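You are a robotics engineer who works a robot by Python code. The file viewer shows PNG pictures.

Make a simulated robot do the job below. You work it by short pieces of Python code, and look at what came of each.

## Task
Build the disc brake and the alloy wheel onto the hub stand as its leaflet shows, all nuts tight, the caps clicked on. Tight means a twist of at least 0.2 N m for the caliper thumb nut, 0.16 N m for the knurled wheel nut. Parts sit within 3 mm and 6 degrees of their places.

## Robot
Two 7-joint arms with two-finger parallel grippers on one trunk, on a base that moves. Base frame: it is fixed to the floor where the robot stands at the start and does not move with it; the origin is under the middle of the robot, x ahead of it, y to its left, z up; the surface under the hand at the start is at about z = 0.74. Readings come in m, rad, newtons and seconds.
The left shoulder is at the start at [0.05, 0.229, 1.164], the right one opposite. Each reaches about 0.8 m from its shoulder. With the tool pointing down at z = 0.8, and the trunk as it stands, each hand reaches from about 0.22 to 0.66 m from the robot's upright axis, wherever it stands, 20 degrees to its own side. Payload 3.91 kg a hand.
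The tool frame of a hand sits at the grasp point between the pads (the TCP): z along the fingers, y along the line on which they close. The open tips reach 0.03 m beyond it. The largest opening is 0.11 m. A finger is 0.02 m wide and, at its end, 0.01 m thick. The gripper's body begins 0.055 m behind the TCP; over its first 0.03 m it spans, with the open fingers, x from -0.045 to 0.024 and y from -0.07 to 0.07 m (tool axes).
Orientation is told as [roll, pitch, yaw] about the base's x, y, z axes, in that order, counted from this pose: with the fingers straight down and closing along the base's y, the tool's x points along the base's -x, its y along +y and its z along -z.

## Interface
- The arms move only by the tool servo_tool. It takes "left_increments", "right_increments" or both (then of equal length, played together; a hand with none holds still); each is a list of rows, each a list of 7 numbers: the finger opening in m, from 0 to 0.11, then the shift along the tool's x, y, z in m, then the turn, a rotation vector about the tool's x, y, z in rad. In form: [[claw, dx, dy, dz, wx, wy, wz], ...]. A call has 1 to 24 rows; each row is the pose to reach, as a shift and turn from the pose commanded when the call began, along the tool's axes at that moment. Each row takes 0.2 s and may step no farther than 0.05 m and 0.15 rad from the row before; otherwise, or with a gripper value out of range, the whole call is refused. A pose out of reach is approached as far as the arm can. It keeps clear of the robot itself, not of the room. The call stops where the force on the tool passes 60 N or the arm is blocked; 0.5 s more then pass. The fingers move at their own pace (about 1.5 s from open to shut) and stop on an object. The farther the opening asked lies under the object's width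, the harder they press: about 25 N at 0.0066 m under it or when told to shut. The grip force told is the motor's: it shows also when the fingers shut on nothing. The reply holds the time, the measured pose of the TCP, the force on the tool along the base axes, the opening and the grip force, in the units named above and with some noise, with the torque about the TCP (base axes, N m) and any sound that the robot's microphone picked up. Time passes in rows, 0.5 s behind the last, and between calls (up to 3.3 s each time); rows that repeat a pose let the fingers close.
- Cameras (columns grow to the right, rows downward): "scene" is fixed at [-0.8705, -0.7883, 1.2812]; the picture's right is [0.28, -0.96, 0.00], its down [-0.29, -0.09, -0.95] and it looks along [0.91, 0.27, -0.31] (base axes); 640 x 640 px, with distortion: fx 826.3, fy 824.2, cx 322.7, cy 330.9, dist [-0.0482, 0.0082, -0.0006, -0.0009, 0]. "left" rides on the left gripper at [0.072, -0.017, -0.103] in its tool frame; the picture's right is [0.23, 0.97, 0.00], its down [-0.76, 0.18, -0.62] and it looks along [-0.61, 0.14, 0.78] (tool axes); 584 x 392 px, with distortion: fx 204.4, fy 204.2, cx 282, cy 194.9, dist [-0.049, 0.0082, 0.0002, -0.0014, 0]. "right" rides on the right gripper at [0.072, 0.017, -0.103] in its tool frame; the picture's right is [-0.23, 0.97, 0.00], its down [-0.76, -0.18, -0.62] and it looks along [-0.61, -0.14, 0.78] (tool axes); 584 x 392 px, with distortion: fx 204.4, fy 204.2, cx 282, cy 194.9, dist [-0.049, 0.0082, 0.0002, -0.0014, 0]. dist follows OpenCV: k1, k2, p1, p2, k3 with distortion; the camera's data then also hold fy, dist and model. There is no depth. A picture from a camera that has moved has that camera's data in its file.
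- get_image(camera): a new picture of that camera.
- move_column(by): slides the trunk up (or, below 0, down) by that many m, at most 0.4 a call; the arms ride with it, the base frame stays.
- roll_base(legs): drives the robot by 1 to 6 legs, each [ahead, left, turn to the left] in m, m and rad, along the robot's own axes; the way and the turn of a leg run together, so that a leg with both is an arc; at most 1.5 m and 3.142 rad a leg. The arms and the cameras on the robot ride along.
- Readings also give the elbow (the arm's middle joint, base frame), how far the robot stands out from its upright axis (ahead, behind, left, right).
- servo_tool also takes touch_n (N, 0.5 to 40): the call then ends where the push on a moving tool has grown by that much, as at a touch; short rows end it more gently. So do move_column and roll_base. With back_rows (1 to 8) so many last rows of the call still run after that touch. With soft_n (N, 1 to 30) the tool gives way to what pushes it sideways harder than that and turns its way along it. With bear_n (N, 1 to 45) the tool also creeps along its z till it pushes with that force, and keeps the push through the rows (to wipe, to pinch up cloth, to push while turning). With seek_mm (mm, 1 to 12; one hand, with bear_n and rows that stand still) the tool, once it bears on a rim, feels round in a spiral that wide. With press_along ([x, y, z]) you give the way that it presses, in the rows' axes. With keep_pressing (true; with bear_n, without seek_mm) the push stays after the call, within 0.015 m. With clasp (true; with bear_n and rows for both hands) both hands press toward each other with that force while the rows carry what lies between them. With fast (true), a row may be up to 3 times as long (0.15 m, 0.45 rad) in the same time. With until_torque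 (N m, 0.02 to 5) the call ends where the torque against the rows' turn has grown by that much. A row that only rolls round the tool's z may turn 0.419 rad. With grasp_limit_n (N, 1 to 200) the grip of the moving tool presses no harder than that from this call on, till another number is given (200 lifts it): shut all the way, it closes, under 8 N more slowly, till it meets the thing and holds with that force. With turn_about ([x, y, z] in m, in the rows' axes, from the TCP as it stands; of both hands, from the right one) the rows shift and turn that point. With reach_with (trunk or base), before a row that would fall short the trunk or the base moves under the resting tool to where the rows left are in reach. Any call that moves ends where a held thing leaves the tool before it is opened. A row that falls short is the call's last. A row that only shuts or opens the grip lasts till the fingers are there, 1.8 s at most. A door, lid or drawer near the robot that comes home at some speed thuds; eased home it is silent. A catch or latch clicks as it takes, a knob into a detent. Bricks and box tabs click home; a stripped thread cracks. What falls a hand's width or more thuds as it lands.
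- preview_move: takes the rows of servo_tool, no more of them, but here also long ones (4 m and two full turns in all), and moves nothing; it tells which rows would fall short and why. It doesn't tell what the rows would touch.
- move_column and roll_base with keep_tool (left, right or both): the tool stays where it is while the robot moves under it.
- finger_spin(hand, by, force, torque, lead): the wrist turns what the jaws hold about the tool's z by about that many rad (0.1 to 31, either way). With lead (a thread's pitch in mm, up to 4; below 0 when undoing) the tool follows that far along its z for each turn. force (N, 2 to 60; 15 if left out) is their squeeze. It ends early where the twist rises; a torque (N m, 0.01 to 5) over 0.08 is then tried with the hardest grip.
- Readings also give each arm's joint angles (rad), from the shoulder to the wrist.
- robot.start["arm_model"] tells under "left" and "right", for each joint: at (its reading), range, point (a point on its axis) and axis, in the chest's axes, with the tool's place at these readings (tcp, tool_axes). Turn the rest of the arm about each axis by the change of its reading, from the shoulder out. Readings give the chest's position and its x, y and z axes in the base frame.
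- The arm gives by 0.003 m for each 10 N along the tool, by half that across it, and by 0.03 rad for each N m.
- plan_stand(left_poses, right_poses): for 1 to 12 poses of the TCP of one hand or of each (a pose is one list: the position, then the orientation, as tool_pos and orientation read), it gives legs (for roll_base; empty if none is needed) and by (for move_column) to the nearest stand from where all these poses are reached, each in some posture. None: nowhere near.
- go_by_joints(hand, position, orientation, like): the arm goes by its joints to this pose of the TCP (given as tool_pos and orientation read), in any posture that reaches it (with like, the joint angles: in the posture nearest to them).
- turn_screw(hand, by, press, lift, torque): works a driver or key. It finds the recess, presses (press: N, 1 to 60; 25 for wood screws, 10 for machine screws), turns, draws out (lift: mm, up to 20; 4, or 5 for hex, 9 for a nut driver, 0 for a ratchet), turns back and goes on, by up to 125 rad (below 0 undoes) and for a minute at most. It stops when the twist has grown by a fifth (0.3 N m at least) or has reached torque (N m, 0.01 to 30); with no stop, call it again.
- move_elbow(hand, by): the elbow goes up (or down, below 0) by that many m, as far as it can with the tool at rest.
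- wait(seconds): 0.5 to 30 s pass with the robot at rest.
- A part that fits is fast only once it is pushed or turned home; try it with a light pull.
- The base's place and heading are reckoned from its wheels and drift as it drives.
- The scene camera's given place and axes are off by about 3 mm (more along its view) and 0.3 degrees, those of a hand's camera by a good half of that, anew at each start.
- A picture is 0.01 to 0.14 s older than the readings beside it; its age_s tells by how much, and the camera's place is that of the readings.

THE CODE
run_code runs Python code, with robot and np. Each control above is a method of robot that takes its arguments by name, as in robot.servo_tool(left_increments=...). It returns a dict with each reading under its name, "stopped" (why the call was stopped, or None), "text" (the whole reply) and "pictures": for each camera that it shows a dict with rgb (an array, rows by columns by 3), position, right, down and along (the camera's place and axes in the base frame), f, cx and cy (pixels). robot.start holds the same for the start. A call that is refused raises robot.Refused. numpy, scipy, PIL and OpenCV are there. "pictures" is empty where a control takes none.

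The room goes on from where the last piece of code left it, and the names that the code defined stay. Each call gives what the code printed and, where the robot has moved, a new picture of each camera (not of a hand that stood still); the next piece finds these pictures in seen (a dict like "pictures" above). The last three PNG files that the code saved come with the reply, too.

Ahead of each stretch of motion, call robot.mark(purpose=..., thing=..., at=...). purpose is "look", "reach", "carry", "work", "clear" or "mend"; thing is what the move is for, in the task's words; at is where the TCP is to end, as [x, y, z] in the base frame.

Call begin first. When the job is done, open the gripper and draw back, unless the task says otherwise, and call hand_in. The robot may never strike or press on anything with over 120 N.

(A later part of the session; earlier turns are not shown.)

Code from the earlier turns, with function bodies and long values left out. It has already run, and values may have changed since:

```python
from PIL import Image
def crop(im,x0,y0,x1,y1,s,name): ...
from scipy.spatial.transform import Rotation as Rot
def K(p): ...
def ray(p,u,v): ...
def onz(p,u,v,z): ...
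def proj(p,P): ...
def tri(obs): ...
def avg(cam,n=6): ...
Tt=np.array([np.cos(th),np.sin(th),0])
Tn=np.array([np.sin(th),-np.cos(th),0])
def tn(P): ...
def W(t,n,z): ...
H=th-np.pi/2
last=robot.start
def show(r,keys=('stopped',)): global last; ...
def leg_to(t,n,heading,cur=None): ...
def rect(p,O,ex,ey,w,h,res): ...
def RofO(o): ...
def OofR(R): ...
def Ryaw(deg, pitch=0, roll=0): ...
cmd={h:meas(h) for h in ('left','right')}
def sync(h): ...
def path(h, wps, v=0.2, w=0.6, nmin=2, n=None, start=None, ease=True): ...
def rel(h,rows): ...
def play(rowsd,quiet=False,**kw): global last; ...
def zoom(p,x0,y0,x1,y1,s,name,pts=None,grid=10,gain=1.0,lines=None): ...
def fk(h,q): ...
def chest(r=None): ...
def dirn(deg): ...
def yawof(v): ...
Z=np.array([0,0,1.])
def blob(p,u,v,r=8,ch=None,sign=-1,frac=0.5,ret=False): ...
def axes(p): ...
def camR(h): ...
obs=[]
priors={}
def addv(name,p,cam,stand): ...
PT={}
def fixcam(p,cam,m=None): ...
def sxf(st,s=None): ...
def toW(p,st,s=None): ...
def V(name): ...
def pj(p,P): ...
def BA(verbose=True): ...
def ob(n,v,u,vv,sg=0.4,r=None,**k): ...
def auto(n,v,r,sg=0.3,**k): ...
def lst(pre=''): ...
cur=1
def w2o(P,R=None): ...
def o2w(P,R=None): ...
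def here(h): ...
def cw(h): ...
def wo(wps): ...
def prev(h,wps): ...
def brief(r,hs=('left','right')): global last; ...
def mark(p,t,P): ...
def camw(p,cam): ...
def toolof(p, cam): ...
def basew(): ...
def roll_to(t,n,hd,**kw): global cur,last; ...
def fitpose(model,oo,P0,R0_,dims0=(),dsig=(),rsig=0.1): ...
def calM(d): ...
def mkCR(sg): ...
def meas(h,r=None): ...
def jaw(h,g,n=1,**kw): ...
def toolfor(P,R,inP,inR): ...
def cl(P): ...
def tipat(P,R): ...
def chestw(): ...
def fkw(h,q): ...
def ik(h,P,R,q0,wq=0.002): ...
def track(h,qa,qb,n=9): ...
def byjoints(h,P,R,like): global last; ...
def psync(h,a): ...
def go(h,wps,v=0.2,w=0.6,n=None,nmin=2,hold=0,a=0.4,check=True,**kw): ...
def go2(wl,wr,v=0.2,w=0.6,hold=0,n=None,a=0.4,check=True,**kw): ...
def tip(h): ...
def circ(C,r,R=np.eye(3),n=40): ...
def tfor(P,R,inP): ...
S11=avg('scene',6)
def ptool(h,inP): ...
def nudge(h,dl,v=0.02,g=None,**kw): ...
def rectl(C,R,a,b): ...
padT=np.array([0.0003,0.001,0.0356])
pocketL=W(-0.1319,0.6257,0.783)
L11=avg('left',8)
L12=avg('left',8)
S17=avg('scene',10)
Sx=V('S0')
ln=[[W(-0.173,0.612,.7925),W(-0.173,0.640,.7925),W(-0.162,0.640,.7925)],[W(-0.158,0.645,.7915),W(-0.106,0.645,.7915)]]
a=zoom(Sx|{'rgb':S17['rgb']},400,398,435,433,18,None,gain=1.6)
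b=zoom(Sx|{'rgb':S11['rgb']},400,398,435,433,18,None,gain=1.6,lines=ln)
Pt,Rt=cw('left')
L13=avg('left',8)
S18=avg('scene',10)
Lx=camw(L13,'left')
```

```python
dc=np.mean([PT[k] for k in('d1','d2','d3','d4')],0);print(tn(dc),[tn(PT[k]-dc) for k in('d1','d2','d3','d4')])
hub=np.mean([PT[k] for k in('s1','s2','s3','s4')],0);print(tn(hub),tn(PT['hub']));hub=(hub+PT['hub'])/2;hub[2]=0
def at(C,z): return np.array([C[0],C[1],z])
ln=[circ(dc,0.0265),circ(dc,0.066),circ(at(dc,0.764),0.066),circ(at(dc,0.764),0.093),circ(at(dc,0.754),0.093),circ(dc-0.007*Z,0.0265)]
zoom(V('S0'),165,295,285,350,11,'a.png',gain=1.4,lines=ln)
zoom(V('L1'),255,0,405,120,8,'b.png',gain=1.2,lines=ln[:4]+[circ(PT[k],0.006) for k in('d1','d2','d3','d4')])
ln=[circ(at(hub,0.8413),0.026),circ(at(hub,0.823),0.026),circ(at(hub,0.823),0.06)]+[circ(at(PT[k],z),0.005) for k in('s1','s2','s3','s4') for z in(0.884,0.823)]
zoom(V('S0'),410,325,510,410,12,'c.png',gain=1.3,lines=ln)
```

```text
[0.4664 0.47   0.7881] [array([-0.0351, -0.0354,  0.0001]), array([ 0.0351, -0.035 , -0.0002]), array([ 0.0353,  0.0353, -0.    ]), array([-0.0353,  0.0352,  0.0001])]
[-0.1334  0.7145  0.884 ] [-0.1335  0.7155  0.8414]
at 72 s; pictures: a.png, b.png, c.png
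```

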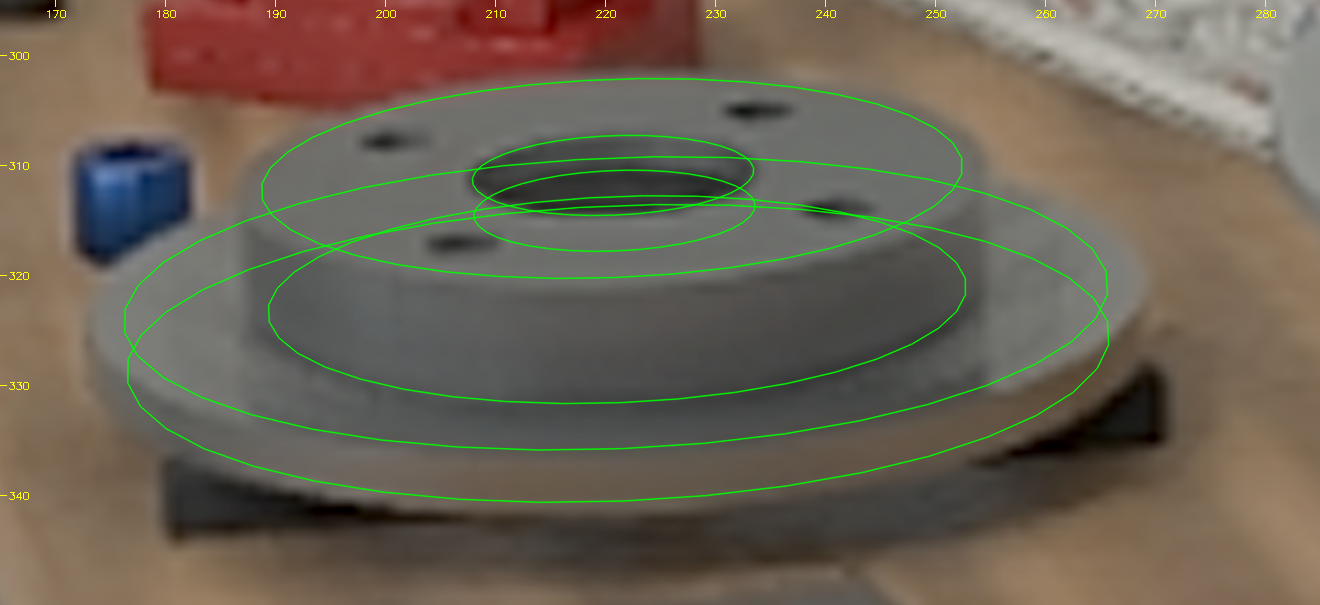

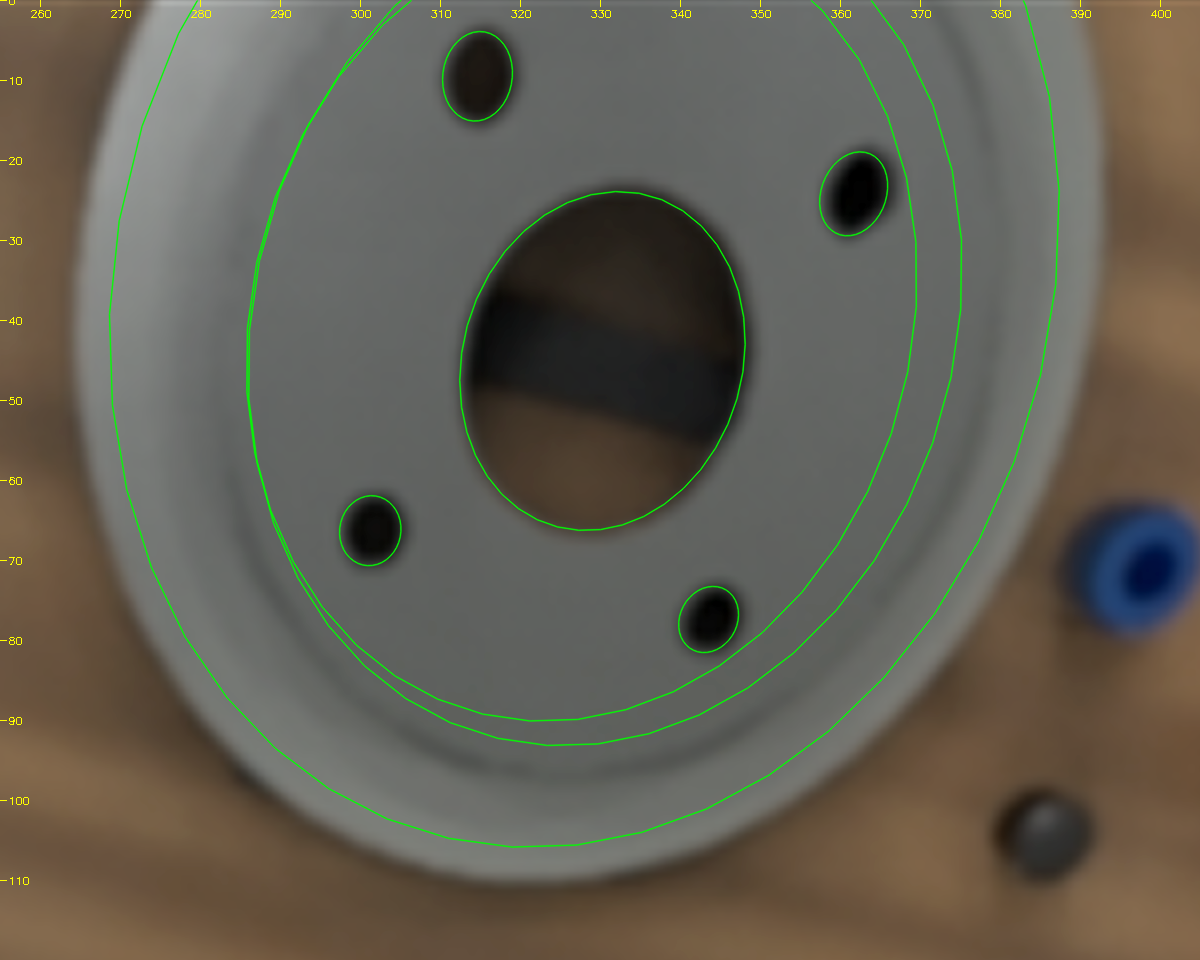

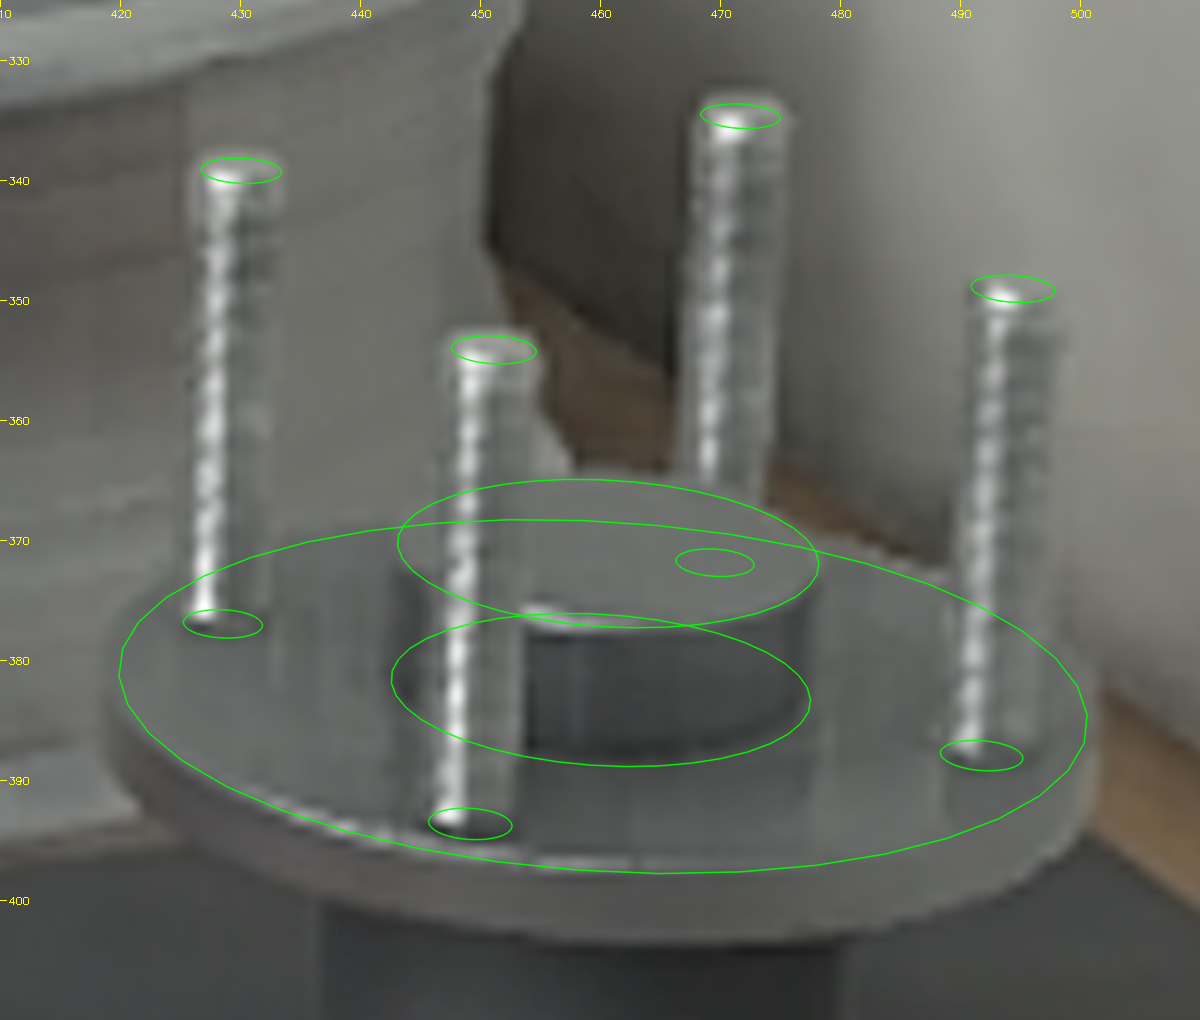

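```python
Rg=Ryaw(90);T=dc-0.0475*Tn;T[2]=0.777
Pg=tipat(T,Rg)
prev('left',[(W(0.15,0.48,0.93),Ryaw(45),.058),(Pg+0.06*Z,Rg,.058),(Pg,Rg,.058),(W(0.3,0.42,0.96),Rg,.058),(W(-0.0,0.55,0.96),Rg,.058),(W(-0.1335,0.6675,0.95),Rg,.058),(W(-0.1335,0.6675,0.87),Rg,.058)])
mark('reach','brake disc',Pg)
go('left',[(W(0.1,0.51,0.93),Ryaw(35),.058),(W(0.38,0.43,0.9),Ryaw(80),.058),(Pg+0.045*Z,Rg,.058)],v=0.25,hold=1)
L14=avg('left',8);addv('L14',L14,'left',2)
zoom(V('L14'),130,40,370,230,5.5,'a.png',gain=1.2,lines=[circ(dc,0.027),circ(dc,0.07)]+[circ(PT[k],0.0068) for k in('d1','d2','d3','d4')])
```

```text
left hand would fall short: row 4, 5 (row 4: joint 4 at its end (1 is at the shoulder); short by 0.09 m and 0.0 rad; another posture of the arm reaches the last pose; with reach_with the robot looks for a place from which the rows are in reach)
left tnz [0.467  0.4213 0.8507] rpy [-0.3 -0.1 89.6] err mm [ 0.6 -1.2 -0.8] F [-0.2 -0.4  0.5] T [-0.04  0.01  0.01] w 0.0584 0.1
  > left joints allow a turn about the tool's z of: [1.745, -4.189]
  > stops so far: 1
at 76 s; pictures: scene, left, a.png
```

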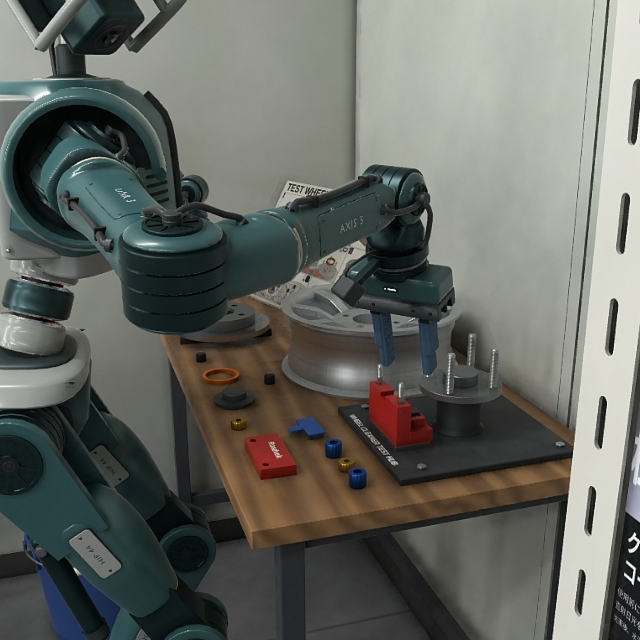

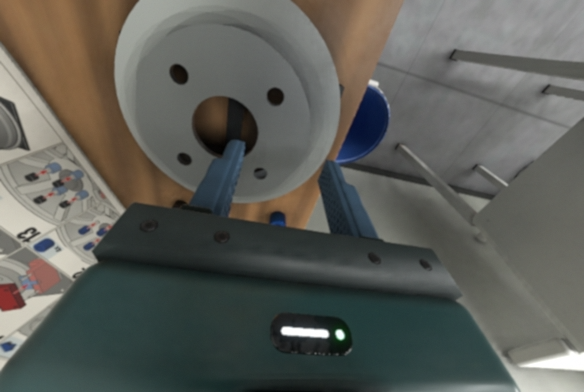

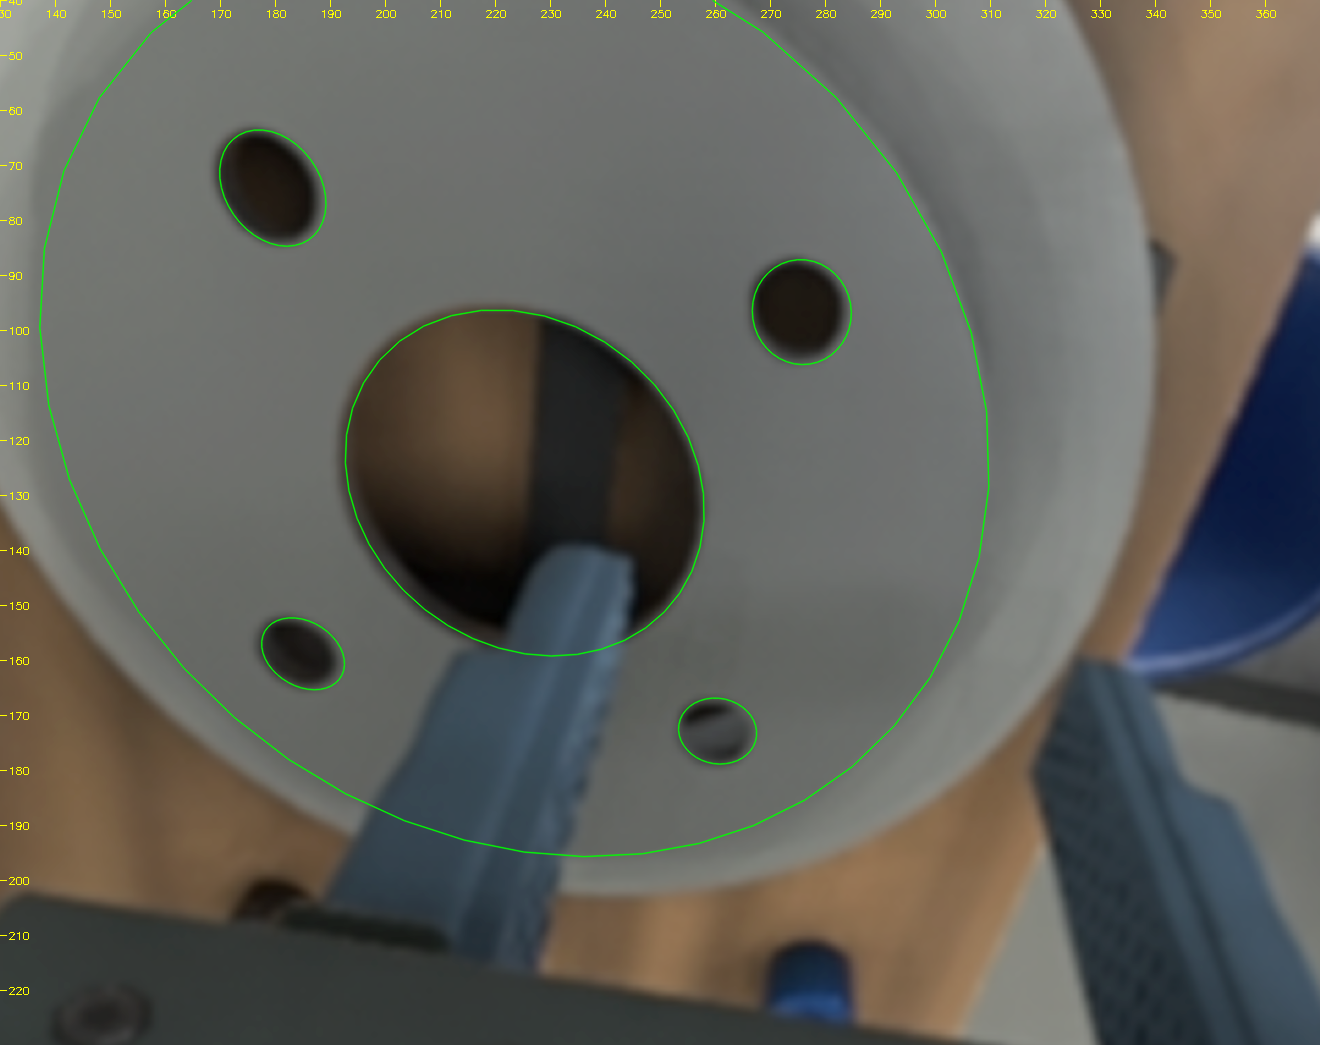

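```python
prev('left',[(Pg,Rg,.058),(W(0.46,0.45,0.90),Rg,.058),(W(0.38,0.51,0.945),Rg,.058),(W(0.2,0.54,0.955),Rg,.058),(W(-0.0,0.58,0.955),Rg,.058),(W(-0.1335,0.6675,0.955),Rg,.058),(W(-0.1335,0.6675,0.87),Rg,.058)])
go('left',[(Pg,Rg,.058)],v=0.06,hold=1,a=0.3);print(tn(tip('left')))
jaw('left',0.0,grasp_limit_n=200)
L15=avg('left',6);Pg0,Rg0=here('left')
mark('carry','brake disc',W(-0.1335,0.6675,0.87))
nudge('left',[0.012*Z],v=0.03,hold=3)
L16=avg('left',8)
```

```text
every row is in reach
left tnz [0.4648 0.4201 0.8068] rpy [-0.1  0.  90. ] err mm [-1.5 -2.3  0.3] F [0.4 0.4 0.5] T [ 0.02  0.02 -0.01] w 0.0584 0.0
  > left joints allow a turn about the tool's z of: [1.92, -4.189]
  > stops so far: 1
[0.4648 0.4202 0.7773]
left tnz [0.4652 0.4211 0.8063] rpy [ 0.   0.1 90.4] err mm [-1.1 -1.4 -0.2] F [ 1.3 -2.   0.3] T [-0.05  0.02  0.02] w 0.0449 24.5
  > left_mean force: [0.07, 0.55, 0.04]
  > right_mean force: [-0.12, -0.14, -0.09]
  > left joints allow a turn about the tool's z of: [1.92, -4.189]
  > stops so far: 1
left tnz [0.4662 0.4208 0.8133] rpy [ 0.5  0.1 90.4] err mm [-0.2 -1.7 -5.2] F [  0.7   1.1 -17.3] T [ 0.32 -0.01  0.09] w 0.0451 24.9
  > left_mean force: [1.11, -0.69, -17.21]
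  > right_mean force: [-0.29, 0.06, -0.01]
  > left joints allow a turn about the tool's z of: [1.92, -4.189]
  > stops so far: 1
at 80 s; pictures: scene, left
```

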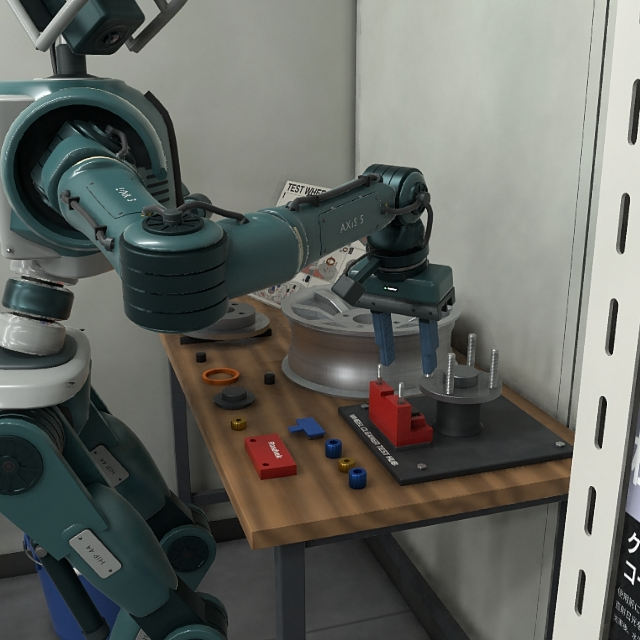

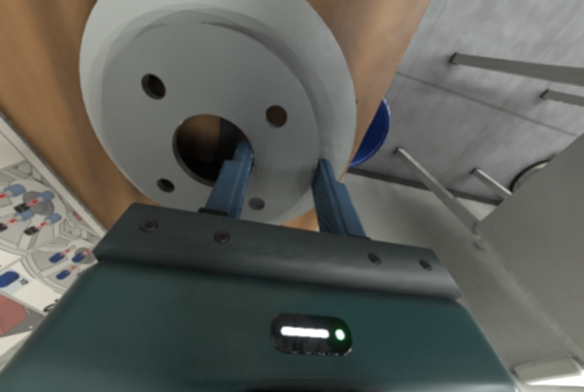

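```python
def holesfit(p,cam,P0,R0_,seeds,r=14,rad=0.05,**k):
    px=camw(p,cam);oo=[]
    M={i:(rad*np.cos(np.pi/4+i*np.pi/2),rad*np.sin(np.pi/4+i*np.pi/2),0) for i in range(4)}
    for i in M:
        u,v=pj(px,P0+R0_@np.array(M[i]))
        if i in seeds: oo.append((i,px,*blob(p,u,v,r,**k)))
    return M,oo
RT=np.array([Tn,Tt,Z]).T   # table axes: x ahead, y left
for p in(L15,L16):
    M,oo=holesfit(p,'left',dc+0.003*Z*(p is L16),RT,[0,1,2,3],r=17)
    P,R=fitpose(lambda d:M,oo,dc,RT);print(tn(P),np.degrees(Rot.from_matrix(RT.T@R).as_rotvec()))
mark('mend','brake disc',Pg+0.06*Z)
nudge('left',[-0.0115*Z],v=0.025,hold=2)
```

```text
res [-0.   0.1  0.2 -0.1 -0.2  0.2  0.  -0.2] dims []
[0.4657 0.4685 0.7875] [ 0.2146 -0.169   0.0119]
res [-0.1  0.1  0.2 -0.1 -0.2  0.2  0.  -0.2] dims []
[0.4664 0.4681 0.7917] [ 0.1723  2.0367 -0.0899]
left tnz [0.4653 0.4215 0.8087] rpy [ 0.   0.  90.5] err mm [-1.1 -0.9  1.7] F [ 2.4 -3.8  4.6] T [ 0.17 -0.04  0.08] w 0.0449 24.8
  > left_mean force: [0.85, 3.92, 5.12]
  > right_mean force: [-0.09, -0.09, 0.35]
  > left joints allow a turn about the tool's z of: [1.92, -4.189]
  > stops so far: 1
at 81 s; pictures: scene, left
```

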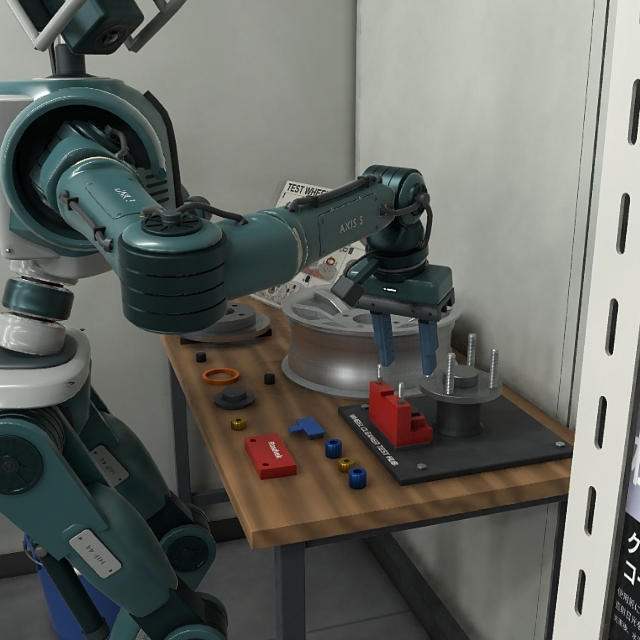

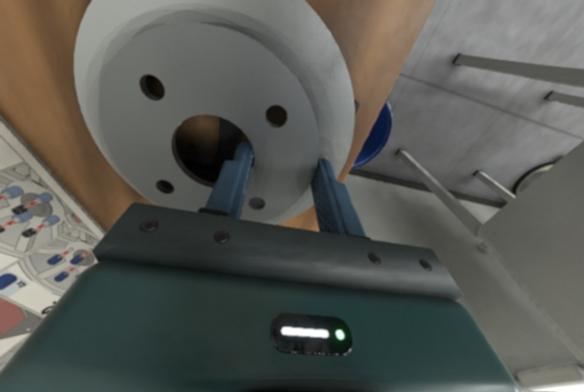

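```python
Pt,Rt=cw('left')
jaw('left',0.056,quiet=True)
go('left',[(Pt+0.04*Z,Rt,0.056),(W(0.5,0.45,0.89),Ryaw(135),0.05)],v=0.15,a=0)
L17=avg('left',8)
M,oo=holesfit(L17,'left',dc,RT,[0,1,2,3],r=13);P,R=fitpose(lambda d:M,oo,dc,RT);print(tn(P),np.degrees(Rot.from_matrix(RT.T@R).as_rotvec()))
dc2=P.copy()
def clasp_poses(C,ztip,ang=0,rr=0.0754,pit=3):
    Rl=Ryaw(270+ang,pit);Rr=Ryaw(90+ang,pit);u=dirn(90+ang)
    return (tipat(at(C,ztip)+rr*u,Rl),Rl),(tipat(at(C,ztip)-rr*u,Rr),Rr)
def po(P,R): P,R=w2o(P,R);return [float(x) for x in P]+[float(x) for x in OofR(R)]
for ang in(0,15):
    l,r_=clasp_poses(dc2,0.7665,ang);l2,r2=clasp_poses(dc2,0.92,ang)
    print(ang,robot.plan_stand(left_poses=[po(*l),po(*l2)],right_poses=[po(*r_),po(*r2)])['text'])
l,r_=clasp_poses(hub,0.809);l2,r2=clasp_poses(hub,0.90)
print('hub',robot.plan_stand(left_poses=[po(*l),po(*l2)],right_poses=[po(*r_),po(*r2)])['text'])
prev('left',[(W(0.3,0.55,0.94),Ryaw(230),.05),l2+(.05,),l+(.05,)]);prev('right',[r2+(.05,),r_+(.05,)])
```

```text
left tnz [0.4994 0.4487 0.8888] rpy [  0.1   0.1 135.1] err mm [-0.6 -1.3 -1.2] F [-0.1 -0.6  0.3] T [-0.02  0.02  0.  ] w 0.0498 0.0
  > left joints allow a turn about the tool's z of: [2.443, -3.491]
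  > stops so far: 1
res [-0.1 -0.1  0.2 -0.  -0.   0.1 -0.   0. ] dims []
[0.4659 0.4708 0.7873] [ 0.1753 -0.4479  0.1763]
0 legs: [[-0.075, 0.075, 0.0], [0.0, 0.0, 0.524]]
by: -0.1
15 legs: [[-0.075, 0.075, 0.0], [0.0, 0.0, 0.524]]
by: -0.1
hub legs: []
by: -0.1
every row is in reach
every row is in reach
at 85 s; pictures: scene, left
```

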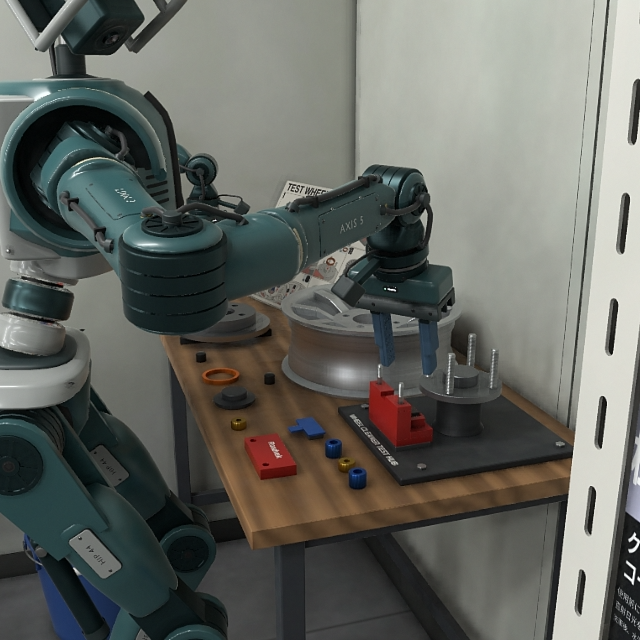

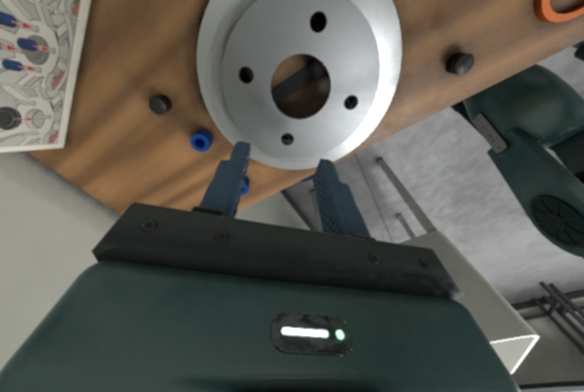

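```python
def emu(t,n,hd):
    b,h=basew();A=Rot.from_rotvec([0,0,h-(H+np.radians(hd))]).as_matrix();c=W(t,n,0)
    return lambda P,R,g:(b+A@(P-c),A@R,g)
for st in[(0.11,0.13,22),(0.12,0.14,15)]:
  E=emu(*st)
  for ang in(0,15):
    l,r_=clasp_poses(dc2,0.7665,ang);l2,r2=clasp_poses(dc2,0.915,ang)
    print(st,ang)
    prev('left',[E(W(0.53,0.46,0.89),Ryaw(200),.05),E(*l2,.05),E(*l,.05)]);prev('right',[E(W(0.2,0.55,0.96),Ryaw(70),.05),E(*r2,.05),E(*r_,.05)])
    for h,x in(('left',l),('right',r_),('left',l2),('right',r2)):
        P,R,_=E(*x,0);q,e=ik(h,P,R,np.array([1.2,0.3,-1.3,1.5,-1.5,1.4,2.3]) if h=='left' else np.array([1.2,0,-1.3,1,1.5,-1.4,0]));print('   ',h,q.round(2),round(e,4))
print(last['right_joint angles'],last['left_joint angles'])
```

```text
(0.11, 0.13, 22) 0
every row is in reach
every row is in reach
    left [ 1.11  0.86 -1.47  1.51 -1.81  1.29  1.86] 0.0
    right [ 1.14 -0.16 -1.61  1.12  1.17 -1.36  0.13] 0.0
    left [ 1.32  0.94 -1.32  1.68 -1.67  1.61  1.92] 0.0
    right [ 1.39 -0.12 -1.45  1.31  1.35 -1.61  0.23] 0.0
(0.11, 0.13, 22) 15
every row is in reach
every row is in reach
    left [ 1.07  0.92 -1.45  1.61 -1.84  1.28  2.15] 0.0
    right [ 1.17 -0.17 -1.62  1.04  1.22 -1.34 -0.2 ] 0.0
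    left [ 1.29  1.   -1.3   1.78 -1.67  1.6   2.21] 0.0
    right [ 1.4  -0.12 -1.46  1.24  1.37 -1.59 -0.11] 0.0
(0.12, 0.14, 15) 0
every row is in reach
every row is in reach
    left [ 1.04  1.07 -1.46  1.69 -1.82  1.24  1.95] 0.0
    right [ 1.13 -0.29 -1.65  1.05  1.18 -1.36  0.08] 0.0
    left [ 1.25  1.16 -1.28  1.86 -1.64  1.58  1.99] 0.0
    right [ 1.39 -0.25 -1.47  1.25  1.35 -1.6   0.17] 0.0
(0.12, 0.14, 15) 15
every row is in reach
every row is in reach
    left [ 1.01  1.13 -1.44  1.78 -1.85  1.21  2.25] 0.0
    right [ 1.15 -0.3  -1.65  0.96  1.23 -1.34 -0.27] 0.0
    left [ 1.23  1.23 -1.27  1.95 -1.64  1.56  2.28] 0.0
    right [ 1.4  -0.26 -1.47  1.17  1.38 -1.58 -0.16] 0.0
[0.916, 1.302, -0.901, 2.084, 1.464, -1.422, -0.082] [1.162, 1.96, -1.602, 2.108, -1.649, 1.14, -0.517]
at 85 s; pictures: scene
```

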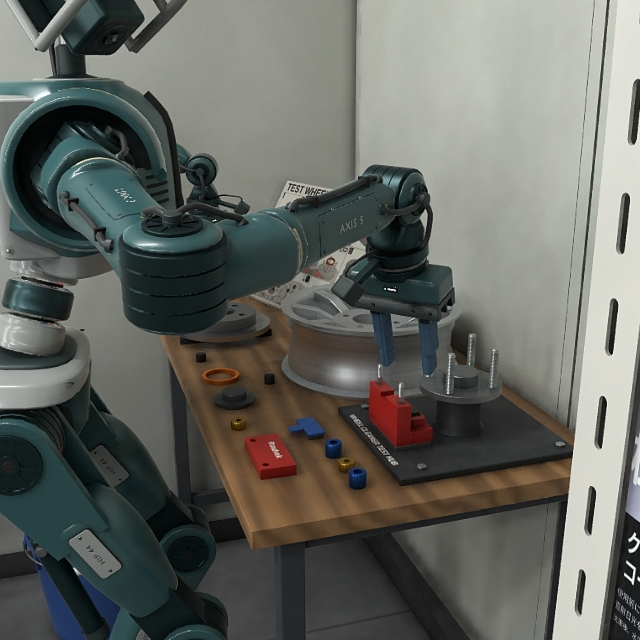

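```python
l,r_=clasp_poses(dc2,0.7665)
mark('reach','brake disc',r_[0])
roll_to(0.115,0.135,18,keep_tool='left')
print(last['left_joint angles'])
L18=avg('left',8);R18=avg('right',8);addv('L18',L18,'left',cur);addv('R18',R18,'right',cur);addv('L17',L17,'left',2)
```

```text
left tnz [0.4937 0.4539 0.8894] rpy [ -0.   -0.1 134.8] err mm [0. 0. 0.] F [ 1.  -0.   0.1] T [ 0.03 -0.04  0.01] w 0.0498 0.1
right tnz [-0.0602  0.6166  0.9616] rpy [ -0.1 -14.7  63.3] err mm [0. 0. 0.] F [ 0.3  0.1 -0.4] T [-0.02  0.02  0.01] w 0.0443 0.1
  > stops so far: 1
base [0.1152 0.1347 0.    ] 17.260384546955496 stand 3
[1.293, 1.049, -1.513, 1.934, -1.766, 1.45, -0.199]
at 89 s; pictures: scene, right, left
```

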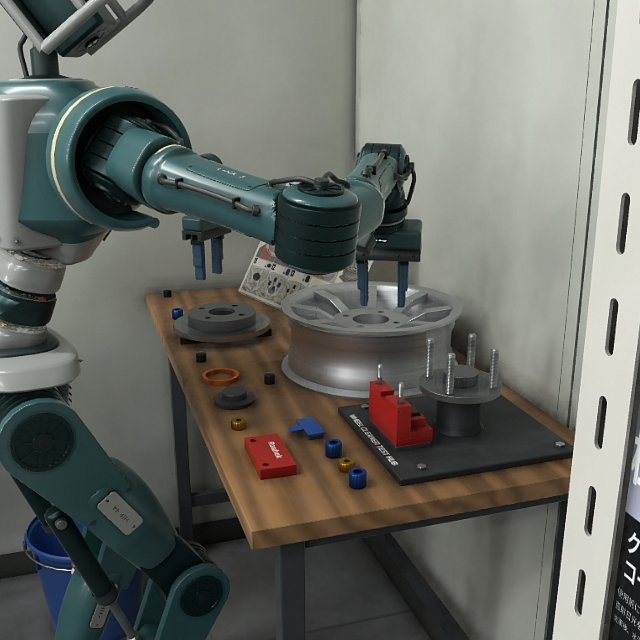

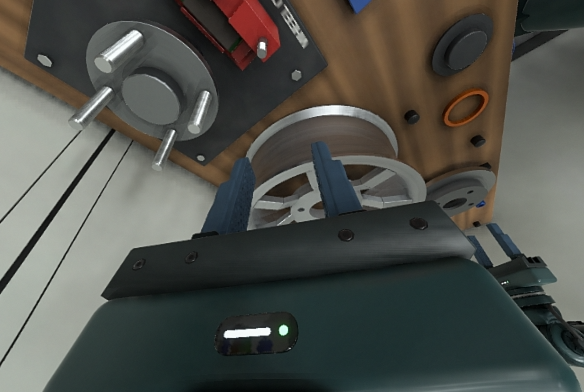

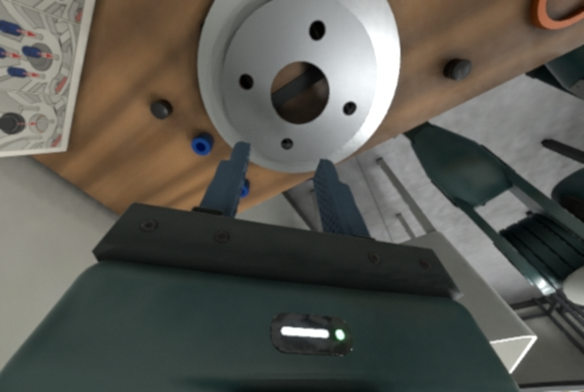

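```python
import time
for i in range(4):
    PT['e%d'%i]=dc2+RT@np.array([0.05*np.cos(np.pi/4+i*np.pi/2),0.05*np.sin(np.pi/4+i*np.pi/2),0]);auto('e%d'%i,'L17',13);auto('e%d'%i,'L18',15)
auto('bA','L17',8,ch=[0,0,1],sg=.6);auto('bA','L18',8,ch=[0,0,1],sg=.6)
zoom(V('R18'),20,10,330,185,4.3,'a.png',pts=[PT[k] for k in('p1','s1','s2','s3','s4','hub','bolt1','bolt3','bolt4')],gain=1.2)
```

```text
e0 L17 [245.6  74.4] [245.6  74.7]
e0 L18 [244.2  83.2] [245.7  81.5]
e1 L17 [286.8 138.7] [286.8 138.7]
e1 L18 [285.1 144.6] [286.5 143.4]
e2 L17 [350.5 102.2] [350.5 101.9]
e2 L18 [347.1 109.3] [349.1 108. ]
e3 L17 [317.9  21.6] [317.8  21.5]
e3 L18 [314.3  32.3] [316.7  29.9]
bA L17 [199.1 142.8] [199.4 142.6]
bA L18 [199.5 148. ] [200.2 146.5]
at 89 s; pictures: a.png
```

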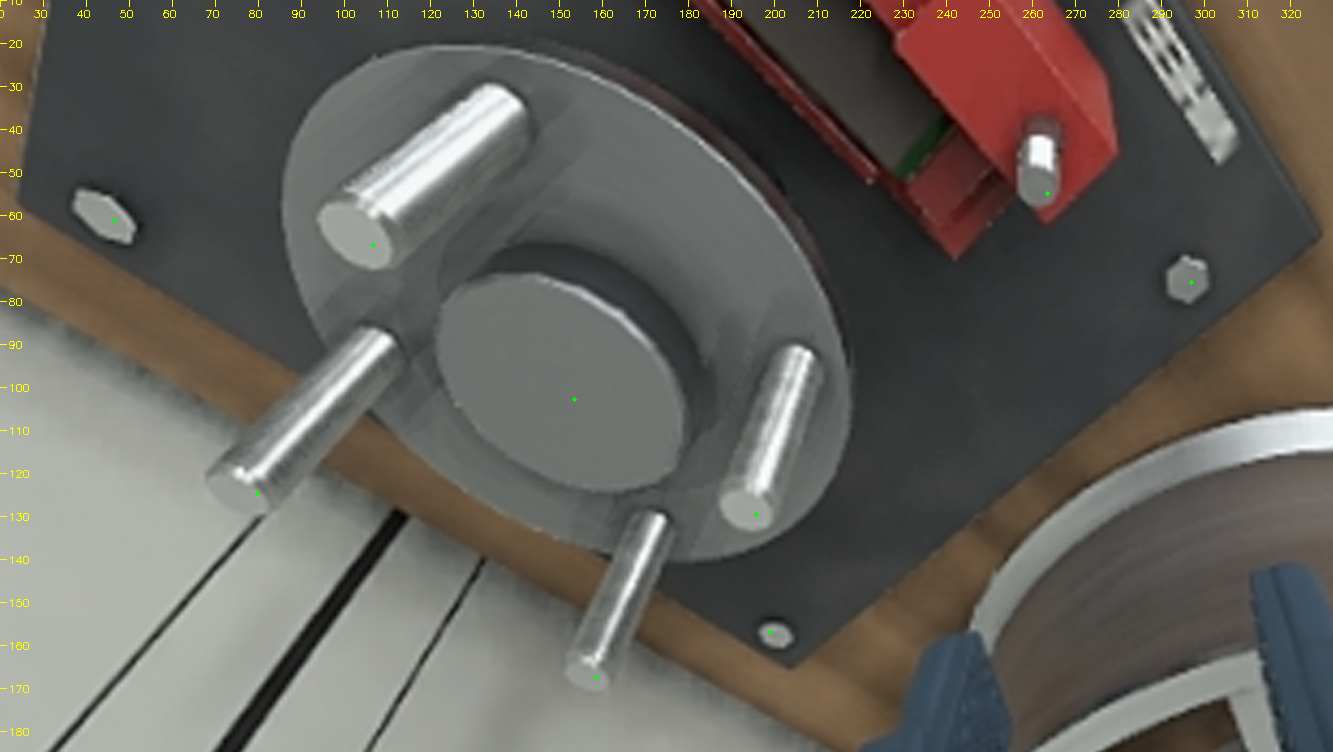

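```python
ob('s2','R18',102.5,64.3,.5);ob('s3','R18',75.5,122.8,.6);ob('s4','R18',156.7,166.8,.5);ob('s1','R18',193.3,128.3,.5);ob('p1','R18',261.5,53.3,.5);ob('bolt1','R18',296,75,.5);ob('bolt3','R18',44.3,60.3,.6);ob('bolt4','R18',200.3,157.6,.5)
def studprior(P):
    S=np.array([P(k) for k in('s1','s2','s3','s4')]);c=S.mean(0);r=[]
    for i in range(4): r+=[np.linalg.norm((S[i]-c)[:2])-0.05,np.linalg.norm((S[i]-S[(i+1)%4])[:2])-0.07071,S[i][2]-c[2]]
    r+=list((P('hub')-c)[:2]);return np.array(r)/0.0001
priors['studs']=studprior
t0=time.time();BA();print(time.time()-t0);lst('s');lst('e');lst('p');lst('bolt');lst('hub')
dc2=np.mean([PT['e%d'%i] for i in range(4)],0);hub=at(PT['hub'],0);print(tn(dc2))
l,r_=clasp_poses(dc2,0.7665,rr=0.0794)
mark('reach','brake disc',r_[0])
go2([(W(0.54,0.465,0.89),Ryaw(215,1),.05),(l[0]+0.075*Z,l[1],.05),(l[0]+0.04*Z,l[1],.05)],[(W(0.2,0.53,0.95),Ryaw(80,8),.05),(r_[0]+0.09*Z-0.01*Tt,r_[1],.05),(r_[0]+0.04*Z,r_[1],.05)],v=0.22,w=0.62,hold=1)
L19=avg('left',6);R19=avg('right',6)
for p,c in((L19,'left'),(R19,'right')):
    px=camw(p,c);print(c,[np.round(pj(px,PT['e%d'%i]),1) for i in range(4)])
ln=[circ(dc2,0.027),circ(dc2,0.07)]+[circ(PT['e%d'%i],0.0065) for i in range(4)]
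a=zoom(camw(L19,'left'),180,110,390,240,5,None,lines=ln);b=zoom(camw(R19,'right'),180,110,390,240,5,None,lines=ln);Image.fromarray(np.vstack([a,b])).save('a.png')
```

```text
cost 53.0 {'left': [-0.1, -1.1, -0.8, -2.4, 0.2, 0.5], 'right': [-0.1, 0.8, -1.2, 0.9, -0.4, 1.8], 'scene': [-0.2, 1.0, -5.7, -3.9, 1.0, 3.3]} {0: [0.0, 0.0, 0.0], 1: [0.5, -1.3, -12.9], 2: [-0.0, -1.9, -14.2], 3: [2.6, -1.0, -13.7]}
{'R0': [('s3', [0.2, 0.9])], 'L1': [('lBL', [-0.6, -1.3])], 'Lb': [('lBL', [0.8, 0.7])], 'Lc': [('d2', [-0.0, 0.8])], 'L6': [('s3', [0.6, 1.9])], 'R18': [('s3', [-0.2, 1.5])]}
20.27484917640686
s1 [-0.0984  0.6799  0.8837]
s2 [-0.1691  0.6796  0.8837]
s3 [-0.1695  0.7502  0.8836]
s4 [-0.0987  0.7506  0.8837]
e0 [0.5005 0.506  0.7903]
e1 [0.4986 0.4399 0.7991]
e2 [0.4331 0.4435 0.8084]
e3 [0.4313 0.5064 0.7947]
p1 [-0.0936  0.6006  0.8506]
p2 [-0.1732  0.6009  0.8508]
pb1 [-0.0938  0.6006  0.7592]
pb2 [-0.1739  0.6009  0.7594]
pis [-0.2573  0.4389  0.7535]
bolt1 [-0.0243  0.6047  0.756 ]
bolt2 [-0.2441  0.6049  0.7548]
bolt3 [-0.2442  0.8248  0.7541]
bolt4 [-0.0246  0.8244  0.7548]
hub [-0.1339  0.7151  0.8415]
[0.4659 0.474  0.7981]
left tnz [0.5456 0.4739 0.8369] rpy [  0.1  -3.1 -90.2] err mm [-1.2 -0.   1. ] F [ 0.3 -0.3 -0.3] T [ 0.01 -0.01 -0.02] w 0.0498 0.1
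right tnz [0.3846 0.4763 0.8361] rpy [ 0.1 -3.1 90.1] err mm [-0.3  2.3  0.1] F [ 0.1 -0.1  0. ] T [-0.01  0.01 -0.01] w 0.0496 0.0
  > left joints allow a turn about the tool's z of: [4.887, -1.047]
  > right joints allow a turn about the tool's z of: [3.142, -3.142]
  > stops so far: 1
left [array([304.5, 196.8]), array([233.3, 192.1]), array([230.9, 243.3]), array([287.4, 242. ])]
right [array([279.4, 239. ]), array([337.2, 235.4]), array([331.5, 199.6]), array([261.8, 200.2])]
at 95 s; pictures: scene, right, left, a.png
```

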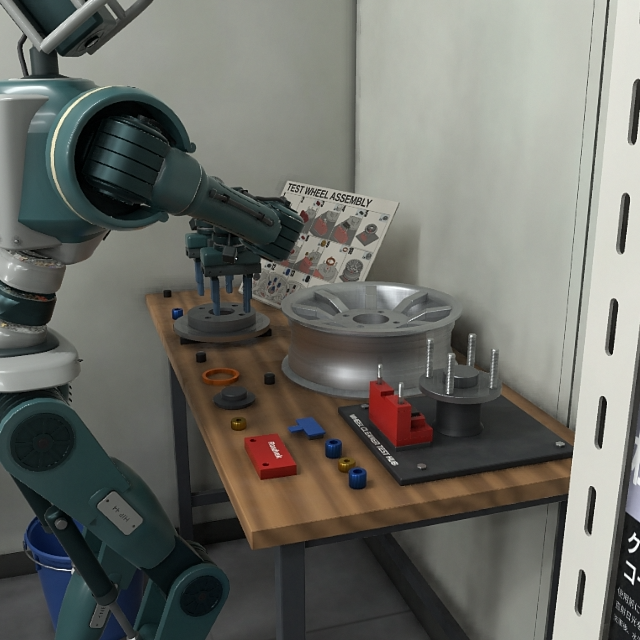

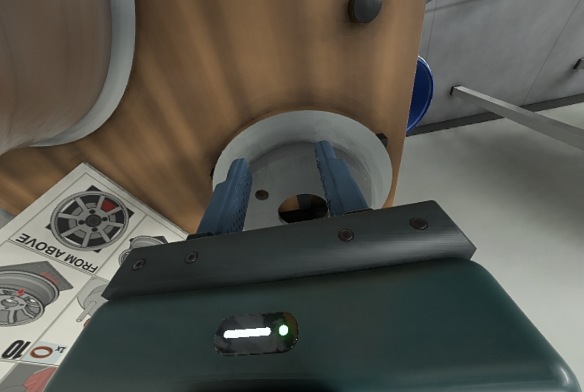

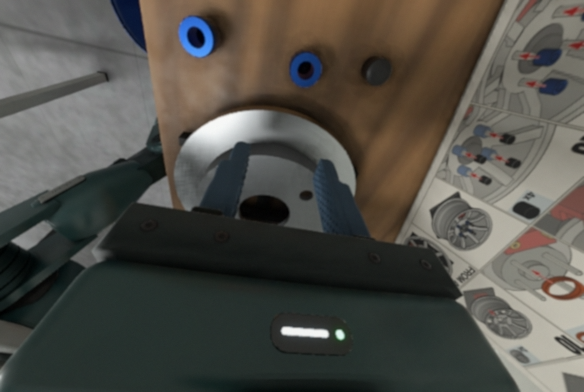

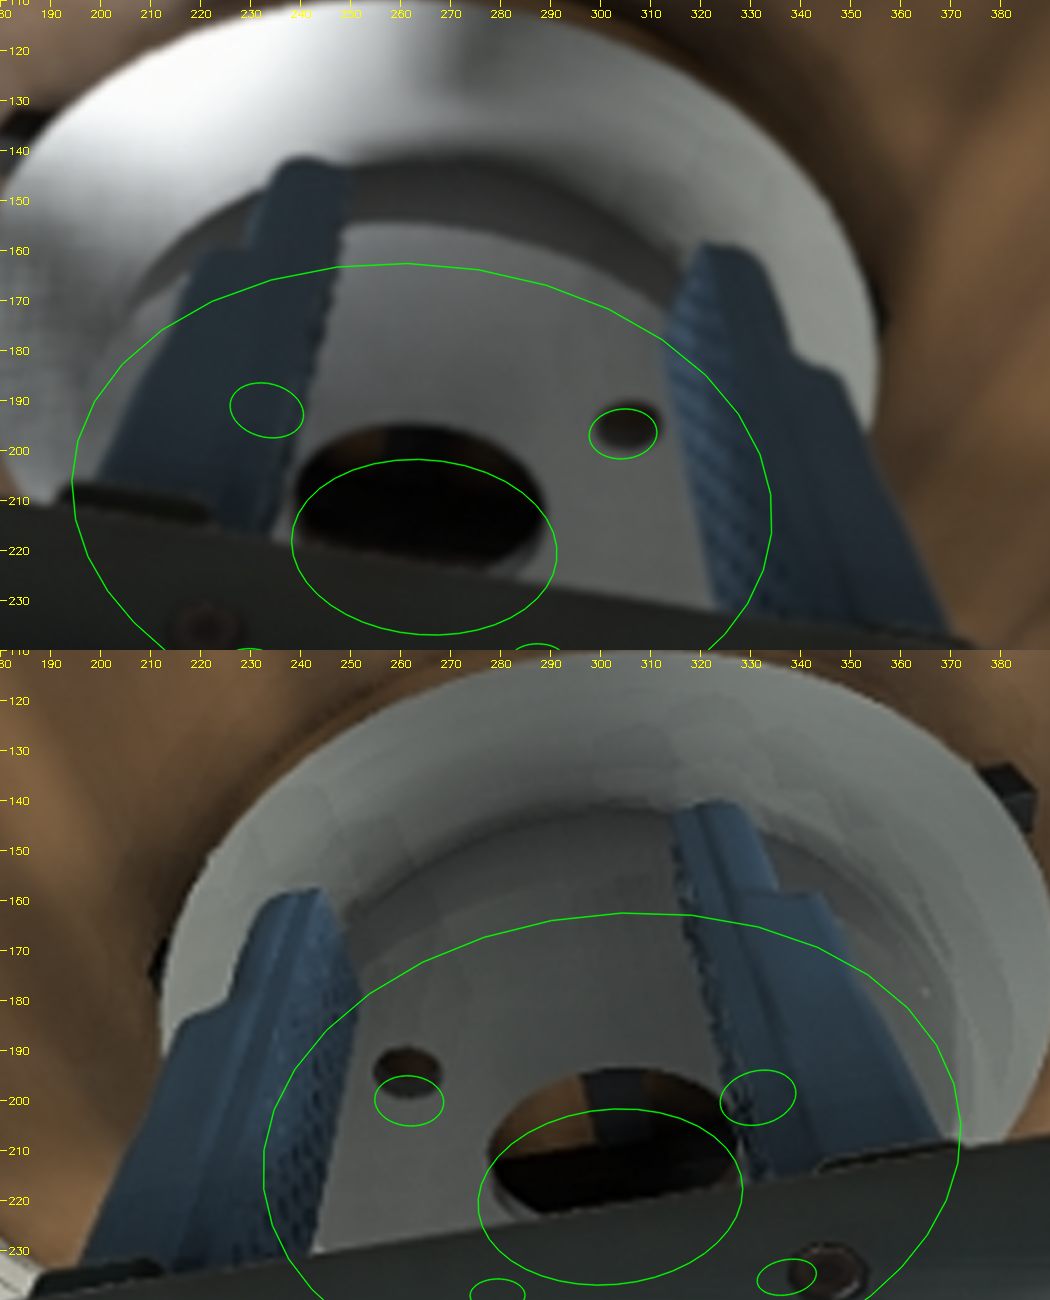

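```python
addv('L19',L19,'left',3);addv('R19',R19,'right',3)
ob('e0','L19',305.5,195,.4,10);ob('e3','R19',261.7,194.3,.4,10);auto('bA','L19',12,ch=[0,0,1],sg=.6);auto('bB','L19',14,ch=[0,0,1],sg=.6)
def sqprior(names,z=None):
    def f(P):
        S=np.array([P(k) for k in names]);c=S.mean(0);r=[]
        for i in range(4): r+=[np.linalg.norm((S[i]-c)[:2])-0.05,np.linalg.norm((S[i]-S[(i+1)%4])[:2])-0.07071,S[i][2]-c[2]]
        if z: r.append((c[2]-z)/5)
        return np.array(r)/0.0001
    return f
priors['e']=sqprior(['e0','e1','e2','e3'],0.788);priors['d']=sqprior(['d1','d2','d3','d4']);priors['w']=sqprior(['w1','w2','w3','w4'])
obs[:]=[o for o in obs if not(o[0]=='lBL' or (o[0]=='s3' and o[1] in('L6','R18')))]
BA();lst('e');lst('w')
dc2=np.mean([PT['e%d'%i] for i in range(4)],0);hub=at(PT['hub'],0);print(tn(dc2),tn(hub))
ln=[circ(dc2,0.027),circ(dc2,0.07)]+[circ(PT['e%d'%i],0.0065) for i in range(4)]
a=zoom(camw(L19,'left'),180,110,390,240,5,None,lines=ln);b=zoom(camw(R19,'right'),180,110,390,240,5,None,lines=ln);Image.fromarray(np.vstack([a,b])).save('a.png')
```

```text
bA L19 [303.3  70.9] [305.3  70.1]
bB L19 [193.9  38.6] [195.5  36.9]
cost 50.5 {'left': [-0.5, -1.1, -1.0, -2.1, 0.6, 0.8], 'right': [0.2, 0.9, -1.5, 0.8, -0.5, 1.5], 'scene': [-0.4, 0.4, -5.2, -4.1, 1.1, 2.5]} {0: [0.0, 0.0, 0.0], 1: [0.6, -1.1, -12.9], 2: [-0.4, -2.2, -13.7], 3: [1.8, -1.5, -12.5]}
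{'R0': [('s3', [0.2, 1.1])], 'Lc': [('d2', [-0.1, 1.1])]}
e0 [0.5008 0.506  0.7879]
e1 [0.5007 0.4353 0.7879]
e2 [0.43   0.4355 0.7879]
e3 [0.4301 0.5062 0.7879]
w1 [0.1455 0.6584 0.8334]
w2 [0.2162 0.6564 0.8334]
w3 [0.2181 0.7271 0.8334]
w4 [0.1475 0.729  0.8334]
[0.4654 0.4707 0.7879] [-0.1339  0.7148  0.    ]
at 95 s; pictures: a.png
```

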